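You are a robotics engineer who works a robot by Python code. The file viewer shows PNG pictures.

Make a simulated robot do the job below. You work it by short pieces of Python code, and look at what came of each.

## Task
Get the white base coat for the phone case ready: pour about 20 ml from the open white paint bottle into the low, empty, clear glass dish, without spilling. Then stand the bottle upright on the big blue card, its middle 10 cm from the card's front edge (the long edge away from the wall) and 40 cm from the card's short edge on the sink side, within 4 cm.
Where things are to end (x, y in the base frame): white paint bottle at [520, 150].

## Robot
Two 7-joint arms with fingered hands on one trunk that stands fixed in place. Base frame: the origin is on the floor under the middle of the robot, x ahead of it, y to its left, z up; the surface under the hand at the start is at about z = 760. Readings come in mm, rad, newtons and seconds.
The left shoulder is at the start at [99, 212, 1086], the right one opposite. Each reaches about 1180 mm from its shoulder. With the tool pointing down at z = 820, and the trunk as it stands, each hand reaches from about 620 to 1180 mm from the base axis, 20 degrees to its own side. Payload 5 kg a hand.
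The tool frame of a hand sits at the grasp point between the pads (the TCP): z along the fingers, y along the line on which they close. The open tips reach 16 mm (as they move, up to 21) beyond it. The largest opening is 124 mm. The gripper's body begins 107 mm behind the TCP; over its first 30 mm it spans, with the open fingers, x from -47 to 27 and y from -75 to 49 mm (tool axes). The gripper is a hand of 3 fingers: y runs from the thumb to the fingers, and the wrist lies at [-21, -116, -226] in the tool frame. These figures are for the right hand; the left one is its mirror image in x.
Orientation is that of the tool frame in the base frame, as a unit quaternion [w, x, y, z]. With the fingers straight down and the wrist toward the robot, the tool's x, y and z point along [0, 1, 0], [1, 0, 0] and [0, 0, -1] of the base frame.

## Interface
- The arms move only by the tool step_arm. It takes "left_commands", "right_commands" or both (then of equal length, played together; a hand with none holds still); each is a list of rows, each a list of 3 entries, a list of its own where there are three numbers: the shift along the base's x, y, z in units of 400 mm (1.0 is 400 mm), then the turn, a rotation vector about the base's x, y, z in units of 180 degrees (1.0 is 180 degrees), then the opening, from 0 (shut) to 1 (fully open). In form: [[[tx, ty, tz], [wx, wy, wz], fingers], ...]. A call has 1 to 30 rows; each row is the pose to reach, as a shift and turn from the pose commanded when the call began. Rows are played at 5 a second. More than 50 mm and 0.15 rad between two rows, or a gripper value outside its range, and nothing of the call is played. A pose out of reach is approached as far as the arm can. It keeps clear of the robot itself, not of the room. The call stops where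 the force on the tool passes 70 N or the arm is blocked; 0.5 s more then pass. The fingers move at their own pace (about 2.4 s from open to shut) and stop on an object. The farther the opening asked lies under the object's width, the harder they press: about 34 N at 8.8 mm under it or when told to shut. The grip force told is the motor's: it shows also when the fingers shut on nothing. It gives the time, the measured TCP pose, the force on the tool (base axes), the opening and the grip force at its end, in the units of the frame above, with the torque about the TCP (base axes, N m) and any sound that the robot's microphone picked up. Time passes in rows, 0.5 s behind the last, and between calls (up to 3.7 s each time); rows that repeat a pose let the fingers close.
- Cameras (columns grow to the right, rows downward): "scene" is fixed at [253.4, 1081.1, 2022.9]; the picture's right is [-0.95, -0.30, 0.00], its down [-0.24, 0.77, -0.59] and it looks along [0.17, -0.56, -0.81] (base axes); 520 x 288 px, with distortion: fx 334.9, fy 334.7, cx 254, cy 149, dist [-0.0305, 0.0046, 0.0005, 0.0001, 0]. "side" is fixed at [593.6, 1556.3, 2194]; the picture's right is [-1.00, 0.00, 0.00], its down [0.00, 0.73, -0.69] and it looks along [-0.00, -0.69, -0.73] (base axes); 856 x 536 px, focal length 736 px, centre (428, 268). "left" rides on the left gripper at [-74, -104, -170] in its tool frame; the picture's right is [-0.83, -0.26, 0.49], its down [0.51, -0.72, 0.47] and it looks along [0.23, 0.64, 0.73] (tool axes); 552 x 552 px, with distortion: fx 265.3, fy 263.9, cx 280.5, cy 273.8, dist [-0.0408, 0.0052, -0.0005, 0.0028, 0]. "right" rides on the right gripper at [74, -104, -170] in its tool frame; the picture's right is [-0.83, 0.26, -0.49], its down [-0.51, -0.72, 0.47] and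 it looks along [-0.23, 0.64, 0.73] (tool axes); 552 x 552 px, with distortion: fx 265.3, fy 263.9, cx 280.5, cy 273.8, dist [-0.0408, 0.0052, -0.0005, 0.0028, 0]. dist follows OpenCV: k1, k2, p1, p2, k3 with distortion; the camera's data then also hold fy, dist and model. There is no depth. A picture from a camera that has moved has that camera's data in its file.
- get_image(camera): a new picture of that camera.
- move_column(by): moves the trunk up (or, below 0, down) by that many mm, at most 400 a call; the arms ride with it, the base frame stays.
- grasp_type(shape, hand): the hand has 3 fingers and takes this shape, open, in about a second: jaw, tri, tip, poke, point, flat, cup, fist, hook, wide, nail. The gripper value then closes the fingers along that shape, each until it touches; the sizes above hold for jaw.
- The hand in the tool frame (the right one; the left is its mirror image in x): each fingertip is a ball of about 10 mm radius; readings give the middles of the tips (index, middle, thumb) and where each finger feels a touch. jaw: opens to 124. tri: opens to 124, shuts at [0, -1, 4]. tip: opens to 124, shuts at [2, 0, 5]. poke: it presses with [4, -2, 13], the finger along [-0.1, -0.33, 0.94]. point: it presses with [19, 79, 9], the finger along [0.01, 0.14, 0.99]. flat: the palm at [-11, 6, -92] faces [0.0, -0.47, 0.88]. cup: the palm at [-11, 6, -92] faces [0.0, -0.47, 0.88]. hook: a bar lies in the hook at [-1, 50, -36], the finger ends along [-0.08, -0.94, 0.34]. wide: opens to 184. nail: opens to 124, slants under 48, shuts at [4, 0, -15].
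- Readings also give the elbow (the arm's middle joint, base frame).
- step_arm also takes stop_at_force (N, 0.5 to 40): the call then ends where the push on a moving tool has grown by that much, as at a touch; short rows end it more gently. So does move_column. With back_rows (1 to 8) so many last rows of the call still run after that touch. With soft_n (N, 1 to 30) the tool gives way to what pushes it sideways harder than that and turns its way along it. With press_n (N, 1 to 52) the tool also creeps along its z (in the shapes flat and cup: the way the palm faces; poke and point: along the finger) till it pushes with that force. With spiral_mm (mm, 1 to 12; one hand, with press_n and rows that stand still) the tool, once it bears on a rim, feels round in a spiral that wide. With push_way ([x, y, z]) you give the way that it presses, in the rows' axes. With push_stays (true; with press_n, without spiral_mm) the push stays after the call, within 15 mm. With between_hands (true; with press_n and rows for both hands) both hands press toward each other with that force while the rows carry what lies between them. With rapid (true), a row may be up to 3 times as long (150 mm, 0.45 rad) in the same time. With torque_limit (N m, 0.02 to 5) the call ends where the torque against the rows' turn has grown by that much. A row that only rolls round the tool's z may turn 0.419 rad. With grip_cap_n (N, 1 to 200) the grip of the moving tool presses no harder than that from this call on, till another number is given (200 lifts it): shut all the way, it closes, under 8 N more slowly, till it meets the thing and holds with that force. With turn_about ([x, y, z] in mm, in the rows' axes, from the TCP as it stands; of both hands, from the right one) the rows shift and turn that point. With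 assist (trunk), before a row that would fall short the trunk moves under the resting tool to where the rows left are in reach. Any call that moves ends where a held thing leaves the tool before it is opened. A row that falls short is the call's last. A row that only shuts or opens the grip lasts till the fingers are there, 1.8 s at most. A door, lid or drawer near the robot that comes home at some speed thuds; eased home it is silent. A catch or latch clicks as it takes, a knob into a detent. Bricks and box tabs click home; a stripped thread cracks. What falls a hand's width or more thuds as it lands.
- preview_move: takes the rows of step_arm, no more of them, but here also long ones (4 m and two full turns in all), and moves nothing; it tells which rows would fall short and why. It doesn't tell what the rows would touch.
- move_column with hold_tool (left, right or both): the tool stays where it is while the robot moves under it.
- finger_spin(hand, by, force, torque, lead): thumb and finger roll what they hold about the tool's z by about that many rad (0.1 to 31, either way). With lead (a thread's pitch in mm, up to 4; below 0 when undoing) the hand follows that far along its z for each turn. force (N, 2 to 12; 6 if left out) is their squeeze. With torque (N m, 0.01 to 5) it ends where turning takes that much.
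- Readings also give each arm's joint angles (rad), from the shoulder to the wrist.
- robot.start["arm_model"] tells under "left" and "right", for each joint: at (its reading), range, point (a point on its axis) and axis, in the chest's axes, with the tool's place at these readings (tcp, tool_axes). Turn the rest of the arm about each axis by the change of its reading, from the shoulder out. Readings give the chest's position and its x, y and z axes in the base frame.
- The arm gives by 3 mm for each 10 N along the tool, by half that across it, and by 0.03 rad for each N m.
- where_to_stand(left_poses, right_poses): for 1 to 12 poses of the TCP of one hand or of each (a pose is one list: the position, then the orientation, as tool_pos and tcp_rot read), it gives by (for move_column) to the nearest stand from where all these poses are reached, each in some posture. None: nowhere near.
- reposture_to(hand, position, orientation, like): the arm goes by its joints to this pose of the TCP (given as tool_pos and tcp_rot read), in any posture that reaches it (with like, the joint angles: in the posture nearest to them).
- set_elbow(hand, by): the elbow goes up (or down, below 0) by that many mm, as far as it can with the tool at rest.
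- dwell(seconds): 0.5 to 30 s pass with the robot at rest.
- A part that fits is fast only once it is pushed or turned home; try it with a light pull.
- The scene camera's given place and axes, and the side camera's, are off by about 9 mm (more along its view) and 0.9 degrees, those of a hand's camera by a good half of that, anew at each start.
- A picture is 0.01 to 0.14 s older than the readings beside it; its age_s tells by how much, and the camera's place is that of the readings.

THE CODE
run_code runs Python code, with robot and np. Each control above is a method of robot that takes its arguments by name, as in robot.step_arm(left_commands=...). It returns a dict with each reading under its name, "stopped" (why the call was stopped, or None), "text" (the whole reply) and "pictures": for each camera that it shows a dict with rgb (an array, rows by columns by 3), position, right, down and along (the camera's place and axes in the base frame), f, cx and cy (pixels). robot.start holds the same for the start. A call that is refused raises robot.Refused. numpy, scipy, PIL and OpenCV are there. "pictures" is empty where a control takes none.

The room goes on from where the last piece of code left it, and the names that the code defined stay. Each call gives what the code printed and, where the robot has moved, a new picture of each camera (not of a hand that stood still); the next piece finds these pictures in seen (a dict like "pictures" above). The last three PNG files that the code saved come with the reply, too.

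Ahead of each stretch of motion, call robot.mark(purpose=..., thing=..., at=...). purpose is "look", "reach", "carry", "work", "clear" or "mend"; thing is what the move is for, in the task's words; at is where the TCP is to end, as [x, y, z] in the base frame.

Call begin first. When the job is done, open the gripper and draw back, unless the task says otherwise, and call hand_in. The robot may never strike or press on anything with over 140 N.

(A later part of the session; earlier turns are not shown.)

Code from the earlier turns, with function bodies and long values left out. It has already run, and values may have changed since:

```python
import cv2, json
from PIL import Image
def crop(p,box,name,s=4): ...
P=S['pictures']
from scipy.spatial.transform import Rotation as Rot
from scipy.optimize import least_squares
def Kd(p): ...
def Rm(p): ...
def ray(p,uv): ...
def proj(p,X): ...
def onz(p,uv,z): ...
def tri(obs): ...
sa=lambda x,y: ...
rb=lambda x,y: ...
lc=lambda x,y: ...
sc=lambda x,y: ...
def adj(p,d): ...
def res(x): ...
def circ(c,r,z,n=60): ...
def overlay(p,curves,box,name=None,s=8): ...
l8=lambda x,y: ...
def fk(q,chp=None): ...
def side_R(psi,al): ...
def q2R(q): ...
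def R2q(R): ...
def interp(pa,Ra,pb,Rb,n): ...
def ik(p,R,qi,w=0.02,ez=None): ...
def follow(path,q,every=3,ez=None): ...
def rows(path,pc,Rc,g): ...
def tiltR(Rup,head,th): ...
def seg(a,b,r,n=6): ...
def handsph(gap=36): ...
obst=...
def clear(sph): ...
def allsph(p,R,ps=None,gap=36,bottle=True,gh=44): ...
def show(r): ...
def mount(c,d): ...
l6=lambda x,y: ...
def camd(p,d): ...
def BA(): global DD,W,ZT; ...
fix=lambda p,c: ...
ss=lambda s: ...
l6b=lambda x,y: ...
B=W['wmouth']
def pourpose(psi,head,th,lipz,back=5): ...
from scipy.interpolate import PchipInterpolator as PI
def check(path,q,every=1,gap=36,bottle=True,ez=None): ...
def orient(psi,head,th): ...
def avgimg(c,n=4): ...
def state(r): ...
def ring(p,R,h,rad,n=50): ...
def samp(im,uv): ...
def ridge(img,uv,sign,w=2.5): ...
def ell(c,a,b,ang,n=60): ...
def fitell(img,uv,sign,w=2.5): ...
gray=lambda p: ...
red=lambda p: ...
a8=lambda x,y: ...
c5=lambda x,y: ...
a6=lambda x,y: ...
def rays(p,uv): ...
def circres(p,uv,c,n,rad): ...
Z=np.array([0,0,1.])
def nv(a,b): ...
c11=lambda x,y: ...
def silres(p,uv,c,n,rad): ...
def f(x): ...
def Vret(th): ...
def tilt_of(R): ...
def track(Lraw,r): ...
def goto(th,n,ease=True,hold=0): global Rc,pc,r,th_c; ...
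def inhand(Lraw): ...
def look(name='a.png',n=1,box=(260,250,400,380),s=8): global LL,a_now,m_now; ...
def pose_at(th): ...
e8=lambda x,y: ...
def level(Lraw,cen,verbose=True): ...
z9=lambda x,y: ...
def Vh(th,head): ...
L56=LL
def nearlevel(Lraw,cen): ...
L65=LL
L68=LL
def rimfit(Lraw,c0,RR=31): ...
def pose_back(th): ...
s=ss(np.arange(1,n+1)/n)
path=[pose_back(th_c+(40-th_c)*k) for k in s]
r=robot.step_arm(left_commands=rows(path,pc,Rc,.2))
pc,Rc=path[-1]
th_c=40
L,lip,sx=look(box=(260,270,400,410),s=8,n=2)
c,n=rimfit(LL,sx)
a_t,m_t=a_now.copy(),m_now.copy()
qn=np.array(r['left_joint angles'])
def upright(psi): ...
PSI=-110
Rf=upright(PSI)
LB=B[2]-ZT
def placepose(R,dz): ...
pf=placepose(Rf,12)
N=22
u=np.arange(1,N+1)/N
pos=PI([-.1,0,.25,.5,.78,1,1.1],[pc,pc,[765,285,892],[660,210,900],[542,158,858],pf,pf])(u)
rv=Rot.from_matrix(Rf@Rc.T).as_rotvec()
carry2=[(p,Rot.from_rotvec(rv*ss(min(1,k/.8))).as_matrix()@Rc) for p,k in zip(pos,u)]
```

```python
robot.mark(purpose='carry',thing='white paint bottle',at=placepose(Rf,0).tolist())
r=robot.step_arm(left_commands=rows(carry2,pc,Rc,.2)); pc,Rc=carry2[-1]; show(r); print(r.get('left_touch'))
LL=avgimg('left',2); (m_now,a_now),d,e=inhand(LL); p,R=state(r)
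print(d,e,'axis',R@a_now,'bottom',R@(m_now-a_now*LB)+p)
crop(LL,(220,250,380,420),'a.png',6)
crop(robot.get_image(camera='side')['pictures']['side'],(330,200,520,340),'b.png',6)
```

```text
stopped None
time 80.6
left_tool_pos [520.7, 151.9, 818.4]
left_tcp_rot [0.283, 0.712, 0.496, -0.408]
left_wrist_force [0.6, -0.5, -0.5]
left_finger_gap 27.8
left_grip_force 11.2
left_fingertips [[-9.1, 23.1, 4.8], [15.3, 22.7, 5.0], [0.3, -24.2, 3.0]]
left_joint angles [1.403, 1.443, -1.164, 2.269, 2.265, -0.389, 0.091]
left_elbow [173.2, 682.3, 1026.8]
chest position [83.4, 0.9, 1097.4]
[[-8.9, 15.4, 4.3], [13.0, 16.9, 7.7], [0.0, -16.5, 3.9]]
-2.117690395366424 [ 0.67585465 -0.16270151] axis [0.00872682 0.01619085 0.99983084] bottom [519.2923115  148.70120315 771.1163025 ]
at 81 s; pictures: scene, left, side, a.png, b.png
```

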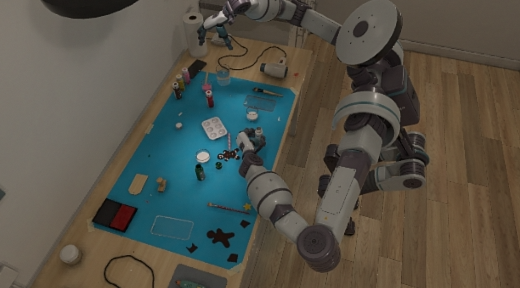

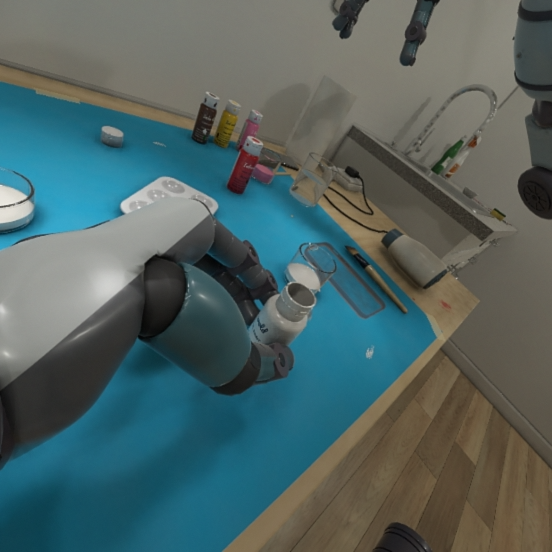

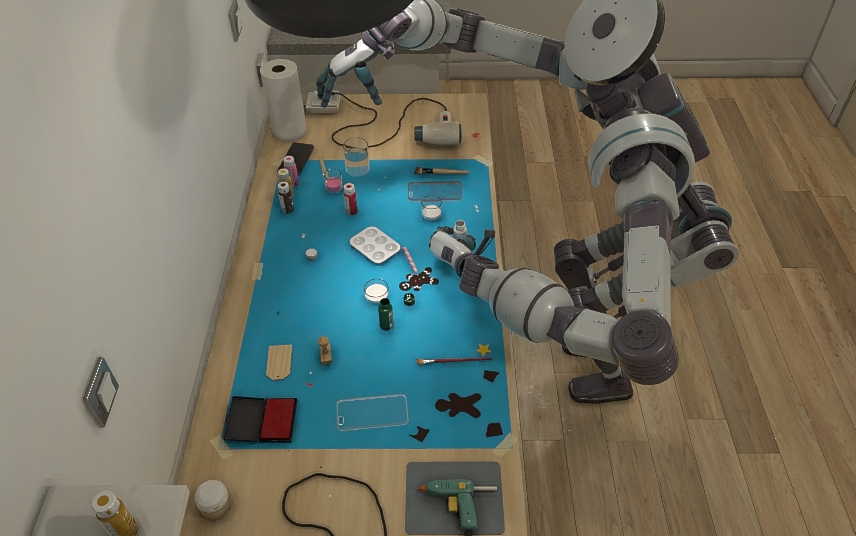

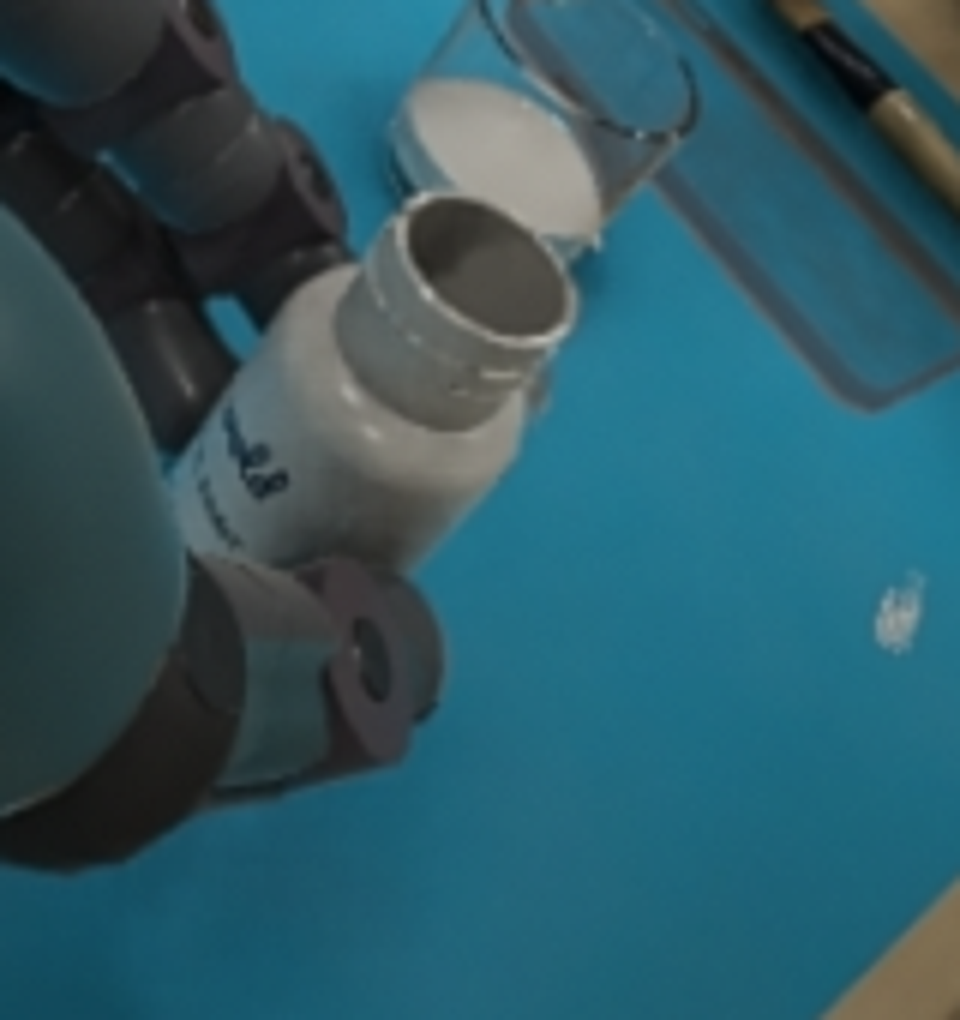

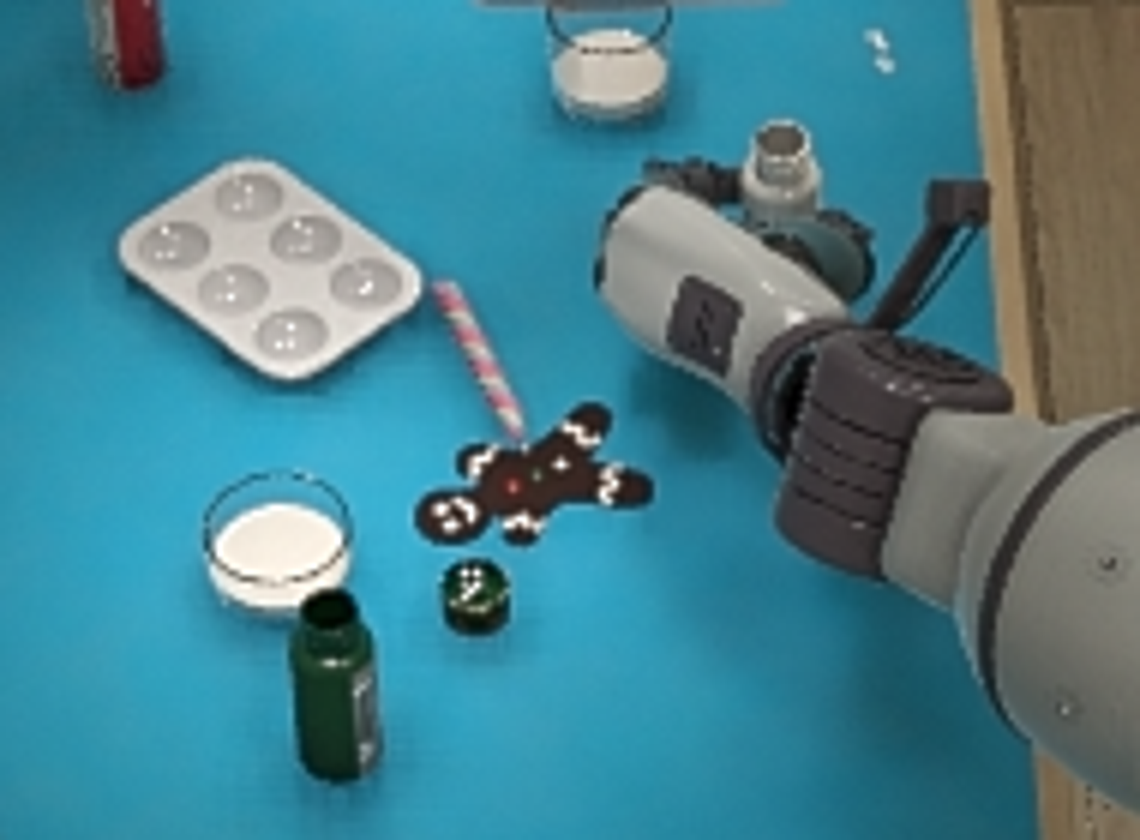

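```python
L=fix(LL,'left'); c,n=rimfit(LL,[738.5,308,788.3]); print(c.round(1),n)
overlay(L,[circ(c,29.5,c[2]-25.5),circ(c,29.9,c[2]-25.5+7.7),circ(c,31,c[2])],(0,155,60,245),'a.png',12)
a_t,m_t=a_now.copy(),m_now.copy(); Rf=upright(PSI)
pd=placepose(Rf,-3); print(pd)
n=7; s=1-(1-np.arange(1,n+1)/n)**1.5
path=[(pc+(pd-pc)*k,Rot.from_rotvec(Rot.from_matrix(Rf@Rc.T).as_rotvec()*min(1,2*k)).as_matrix()@Rc) for k in s]
r=robot.step_arm(left_commands=rows(path,pc,Rc,.2),stop_at_force=2.5); show(r); print(r['text'][:400])
```

```text
[733.5 310.1 791.7] 58
[520.98064545 152.43844354 804.11875024]
stopped stopped in row 7 (left hand): the force on the tool changed by as much as was asked; the commanded pose now lies on the row's line, as far along as the tool got
time 87.1
left_tool_pos [521.0, 150.7, 807.7]
left_tcp_rot [0.283, 0.713, 0.501, -0.401]
left_wrist_force [0.1, -0.3, 0.6]
left_finger_gap 26.8
left_grip_force 8.2
left_fingertips [[-9.1, 23.1, 4.8], [15.8, 21.4, 5.8], [-0.2, -26.2, 4.0]]
left_joint angles [1.393, 1.436, -1.175, 2.269, 2.225, -0.368, 0.106]
left_elbow [175.3, 681.4, 1023.2]
chest position [83.3, 0.8, 1097.4]
time: 87.1
left_tool_pos: [521.0, 150.7, 807.7]
left_tcp_rot: [0.283, 0.713, 0.501, -0.401]
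left_wrist_force: [0.1, -0.3, 0.6]
left_wrist_torque: [0.0, -0.05, -0.06]
left_finger_gap: 26.8
left_grip_force: 8.2
left_shape: jaw
left_fingertips: [[-9.1, 23.1, 4.8], [15.8, 21.4, 5.8], [-0.2, -26.2, 4.0]]
left_touch: [[-8.7, 15.7, 4.6], [14.2, 15.0, 8.4], [-0.5, -16.7, 5.3]]
left_joint angles: [1.393, 1
at 87 s; pictures: scene, left, side, a.png
```

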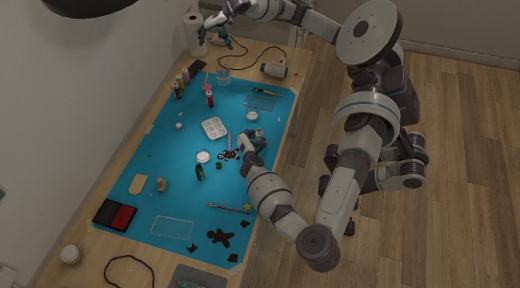

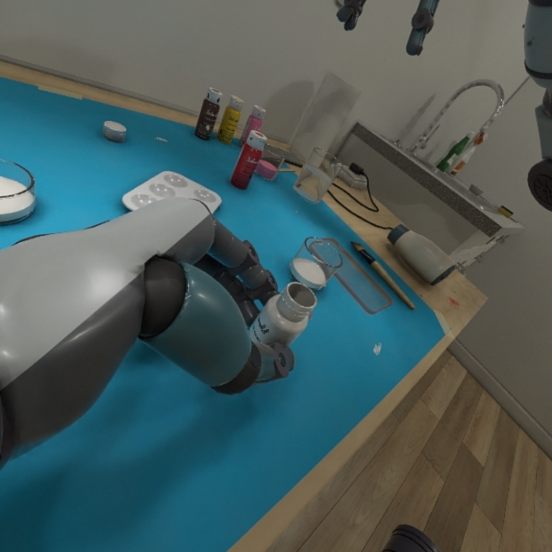

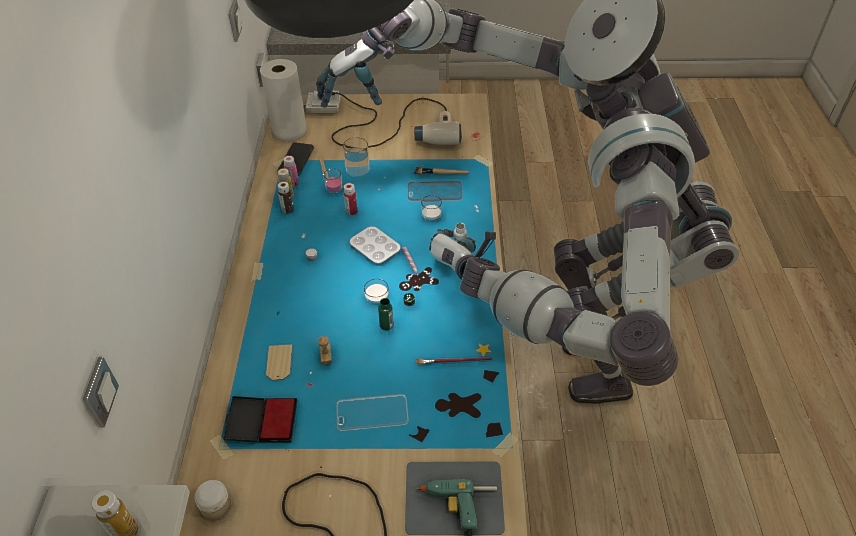

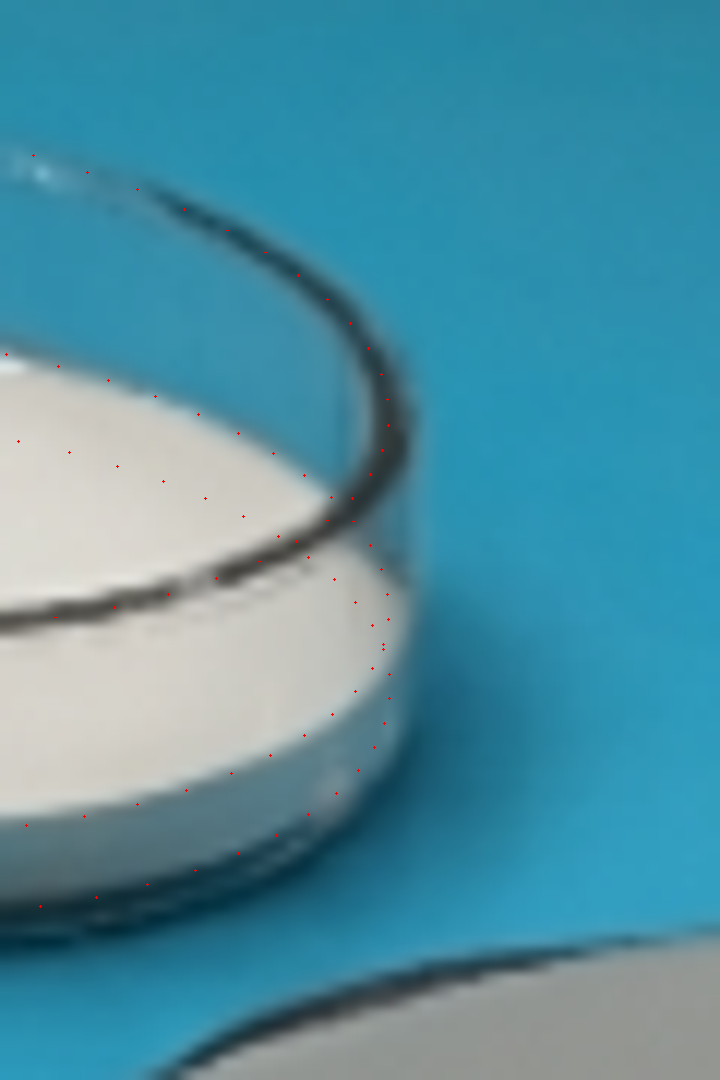

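```python
p,R=state(r); pc=p.copy(); qn=np.array(r['left_joint angles']); Rc=Rf
back=-np.array([np.cos(np.radians(PSI)),np.sin(np.radians(PSI)),0])
pend=pc+back*115+[0,0,130]
s=ss(np.arange(1,12)/11)
path=[(pc,Rc)]*4+[(pc+back*115*(1-(1-k)**1.4)+Z*130*k**1.3,Rc) for k in s]
g=[.55]*5+[.7,.85]+[1]*8
q=check(path[4:],qn,2,124,False)
robot.mark(purpose='clear',thing='white paint bottle',at=pend.tolist())
r=robot.step_arm(left_commands=rows(path,pc,Rc,g)); show(r); print([l for l in r['text'].split('\n') if 'sound' in l or 'heard' in l])
```

```text
0 [522. 154. 809.] 0 [ 1.39  1.44 -1.17  2.26  2.23 -0.38  0.1 ] 0 [ 176.  682. 1027.] {'table': 18, 'pen': 35, 'wglass': 54}
2 [531. 177. 822.] 0 [ 1.39  1.47 -1.14  2.24  2.34 -0.43  0.01] 0 [ 166.  685. 1039.] {'table': 32, 'pen': 34, 'pal': 64}
4 [543. 210. 851.] 0 [ 1.41  1.52 -1.09  2.2   2.45 -0.51 -0.04] 0 [ 151.  688. 1058.] {'pen': 51, 'table': 61, 'pal': 75}
6 [553. 239. 889.] 0 [ 1.45  1.56 -1.05  2.16  2.51 -0.61 -0.04] 0 [ 139.  690. 1074.] {'pen': 89, 'table': 99, 'green': 102}
8 [559. 255. 923.] 0 [ 1.49  1.58 -1.01  2.14  2.53 -0.67 -0.  ] 0 [ 132.  690. 1084.] {'green': 117, 'pen': 123, 'table': 133}
10 [560. 259. 938.] 0 [ 1.51  1.59 -1.    2.14  2.53 -0.69  0.02] 0 [ 129.  691. 1087.] {'green': 128, 'pen': 138, 'table': 148}
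stopped None
time 92.1
left_tool_pos [559.9, 259.8, 938.7]
left_tcp_rot [0.283, 0.713, 0.501, -0.401]
left_wrist_force [0.6, 1.0, -0.3]
left_finger_gap 114.8
left_grip_force 0.0
left_fingertips [[-8.9, 71.9, 2.9], [15.7, 71.2, 4.7], [-0.4, -72.1, 1.6]]
left_joint angles [1.456, 1.588, -0.946, 2.133, 2.539, -0.693, 0.016]
left_elbow [127.8, 691.1, 1090.5]
chest position [83.2, 0.9, 1097.5]
[]
at 92 s; pictures: scene, left, side
```

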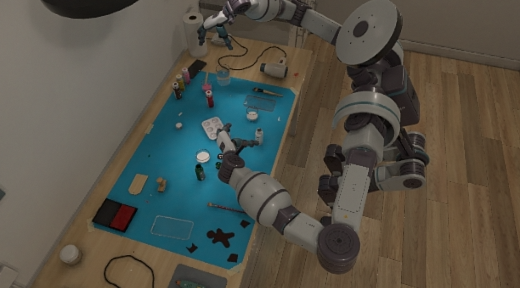

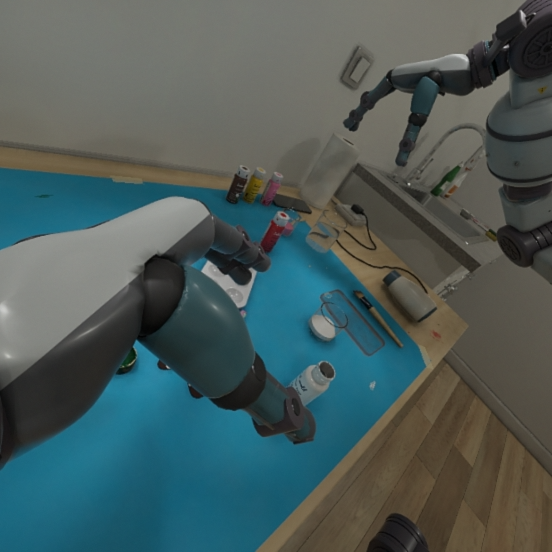

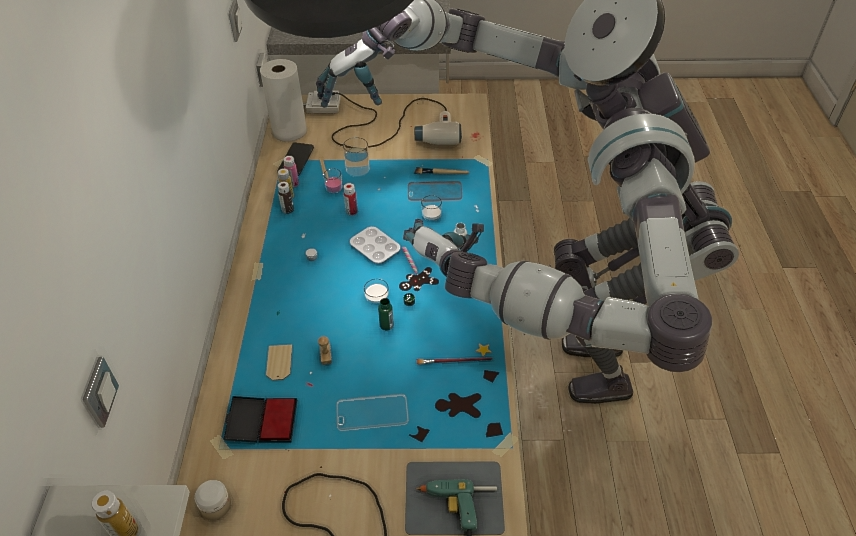

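```python
Lf=fix(robot.get_image(camera='left')['pictures']['left'],'left'); Sf=fix(avgimg('side',2),'side'); Cf=fix(avgimg('scene',2),'scene')
print('mouth',tri([(Lf,(327,370)),(Sf,(460,226)),(Cf,(259,131))]))
print('front edge',[onz(Sf,u,ZT).round().tolist() for u in [(494,200),(498,250),(509,420)]],'sink edge',[onz(Sf,u,ZT).round().tolist() for u in [(330,159.5),(420,159.5)]])
cv=[circ([520,150],11.7,ZT+LB),circ([520,150],17.3,ZT)]
a=overlay(Lf,cv,(270,345,360,435),s=8); b=overlay(Cf,cv,(240,117,280,157),s=18)
Image.fromarray(np.hstack([a,b])).save('a.png')
Image.fromarray(np.hstack([cv2.resize(p['rgb'][140:400,250:520],None,fx=3,fy=3,interpolation=cv2.INTER_CUBIC) for p in (P['side'],Sf)])).save('b.png')
```

```text
mouth (array([516.17649624, 154.07548144, 854.04765889]), [2.3, 2.2, 4.3])
front edge [[409.0, -57.0, 760.0], [411.0, 149.0, 760.0], [421.0, 685.0, 760.0]] sink edge [[909.0, -249.0, 760.0], [628.0, -247.0, 760.0]]
at 97 s; pictures: a.png, b.png
```

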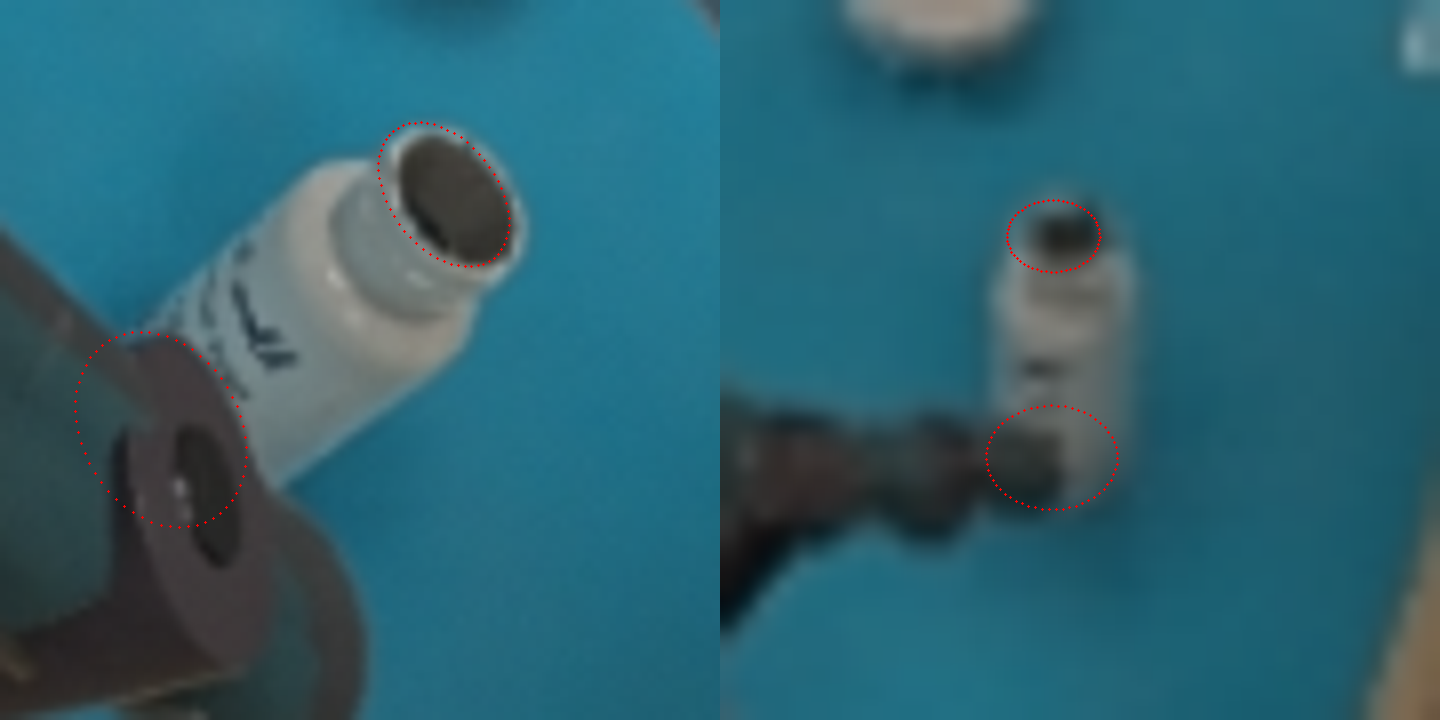

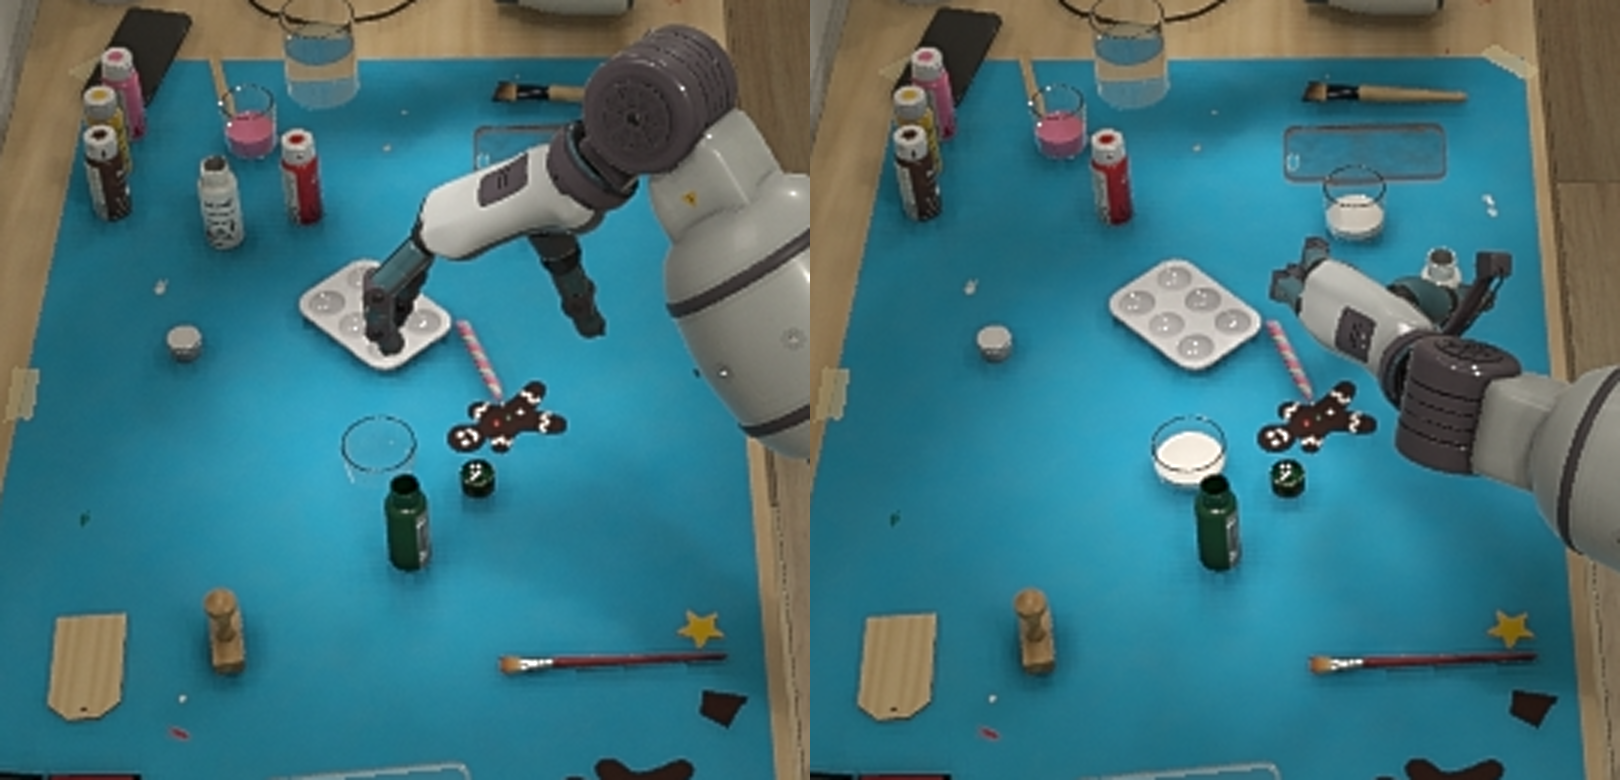

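Request:
hand_in()

```text
Handed in.
```

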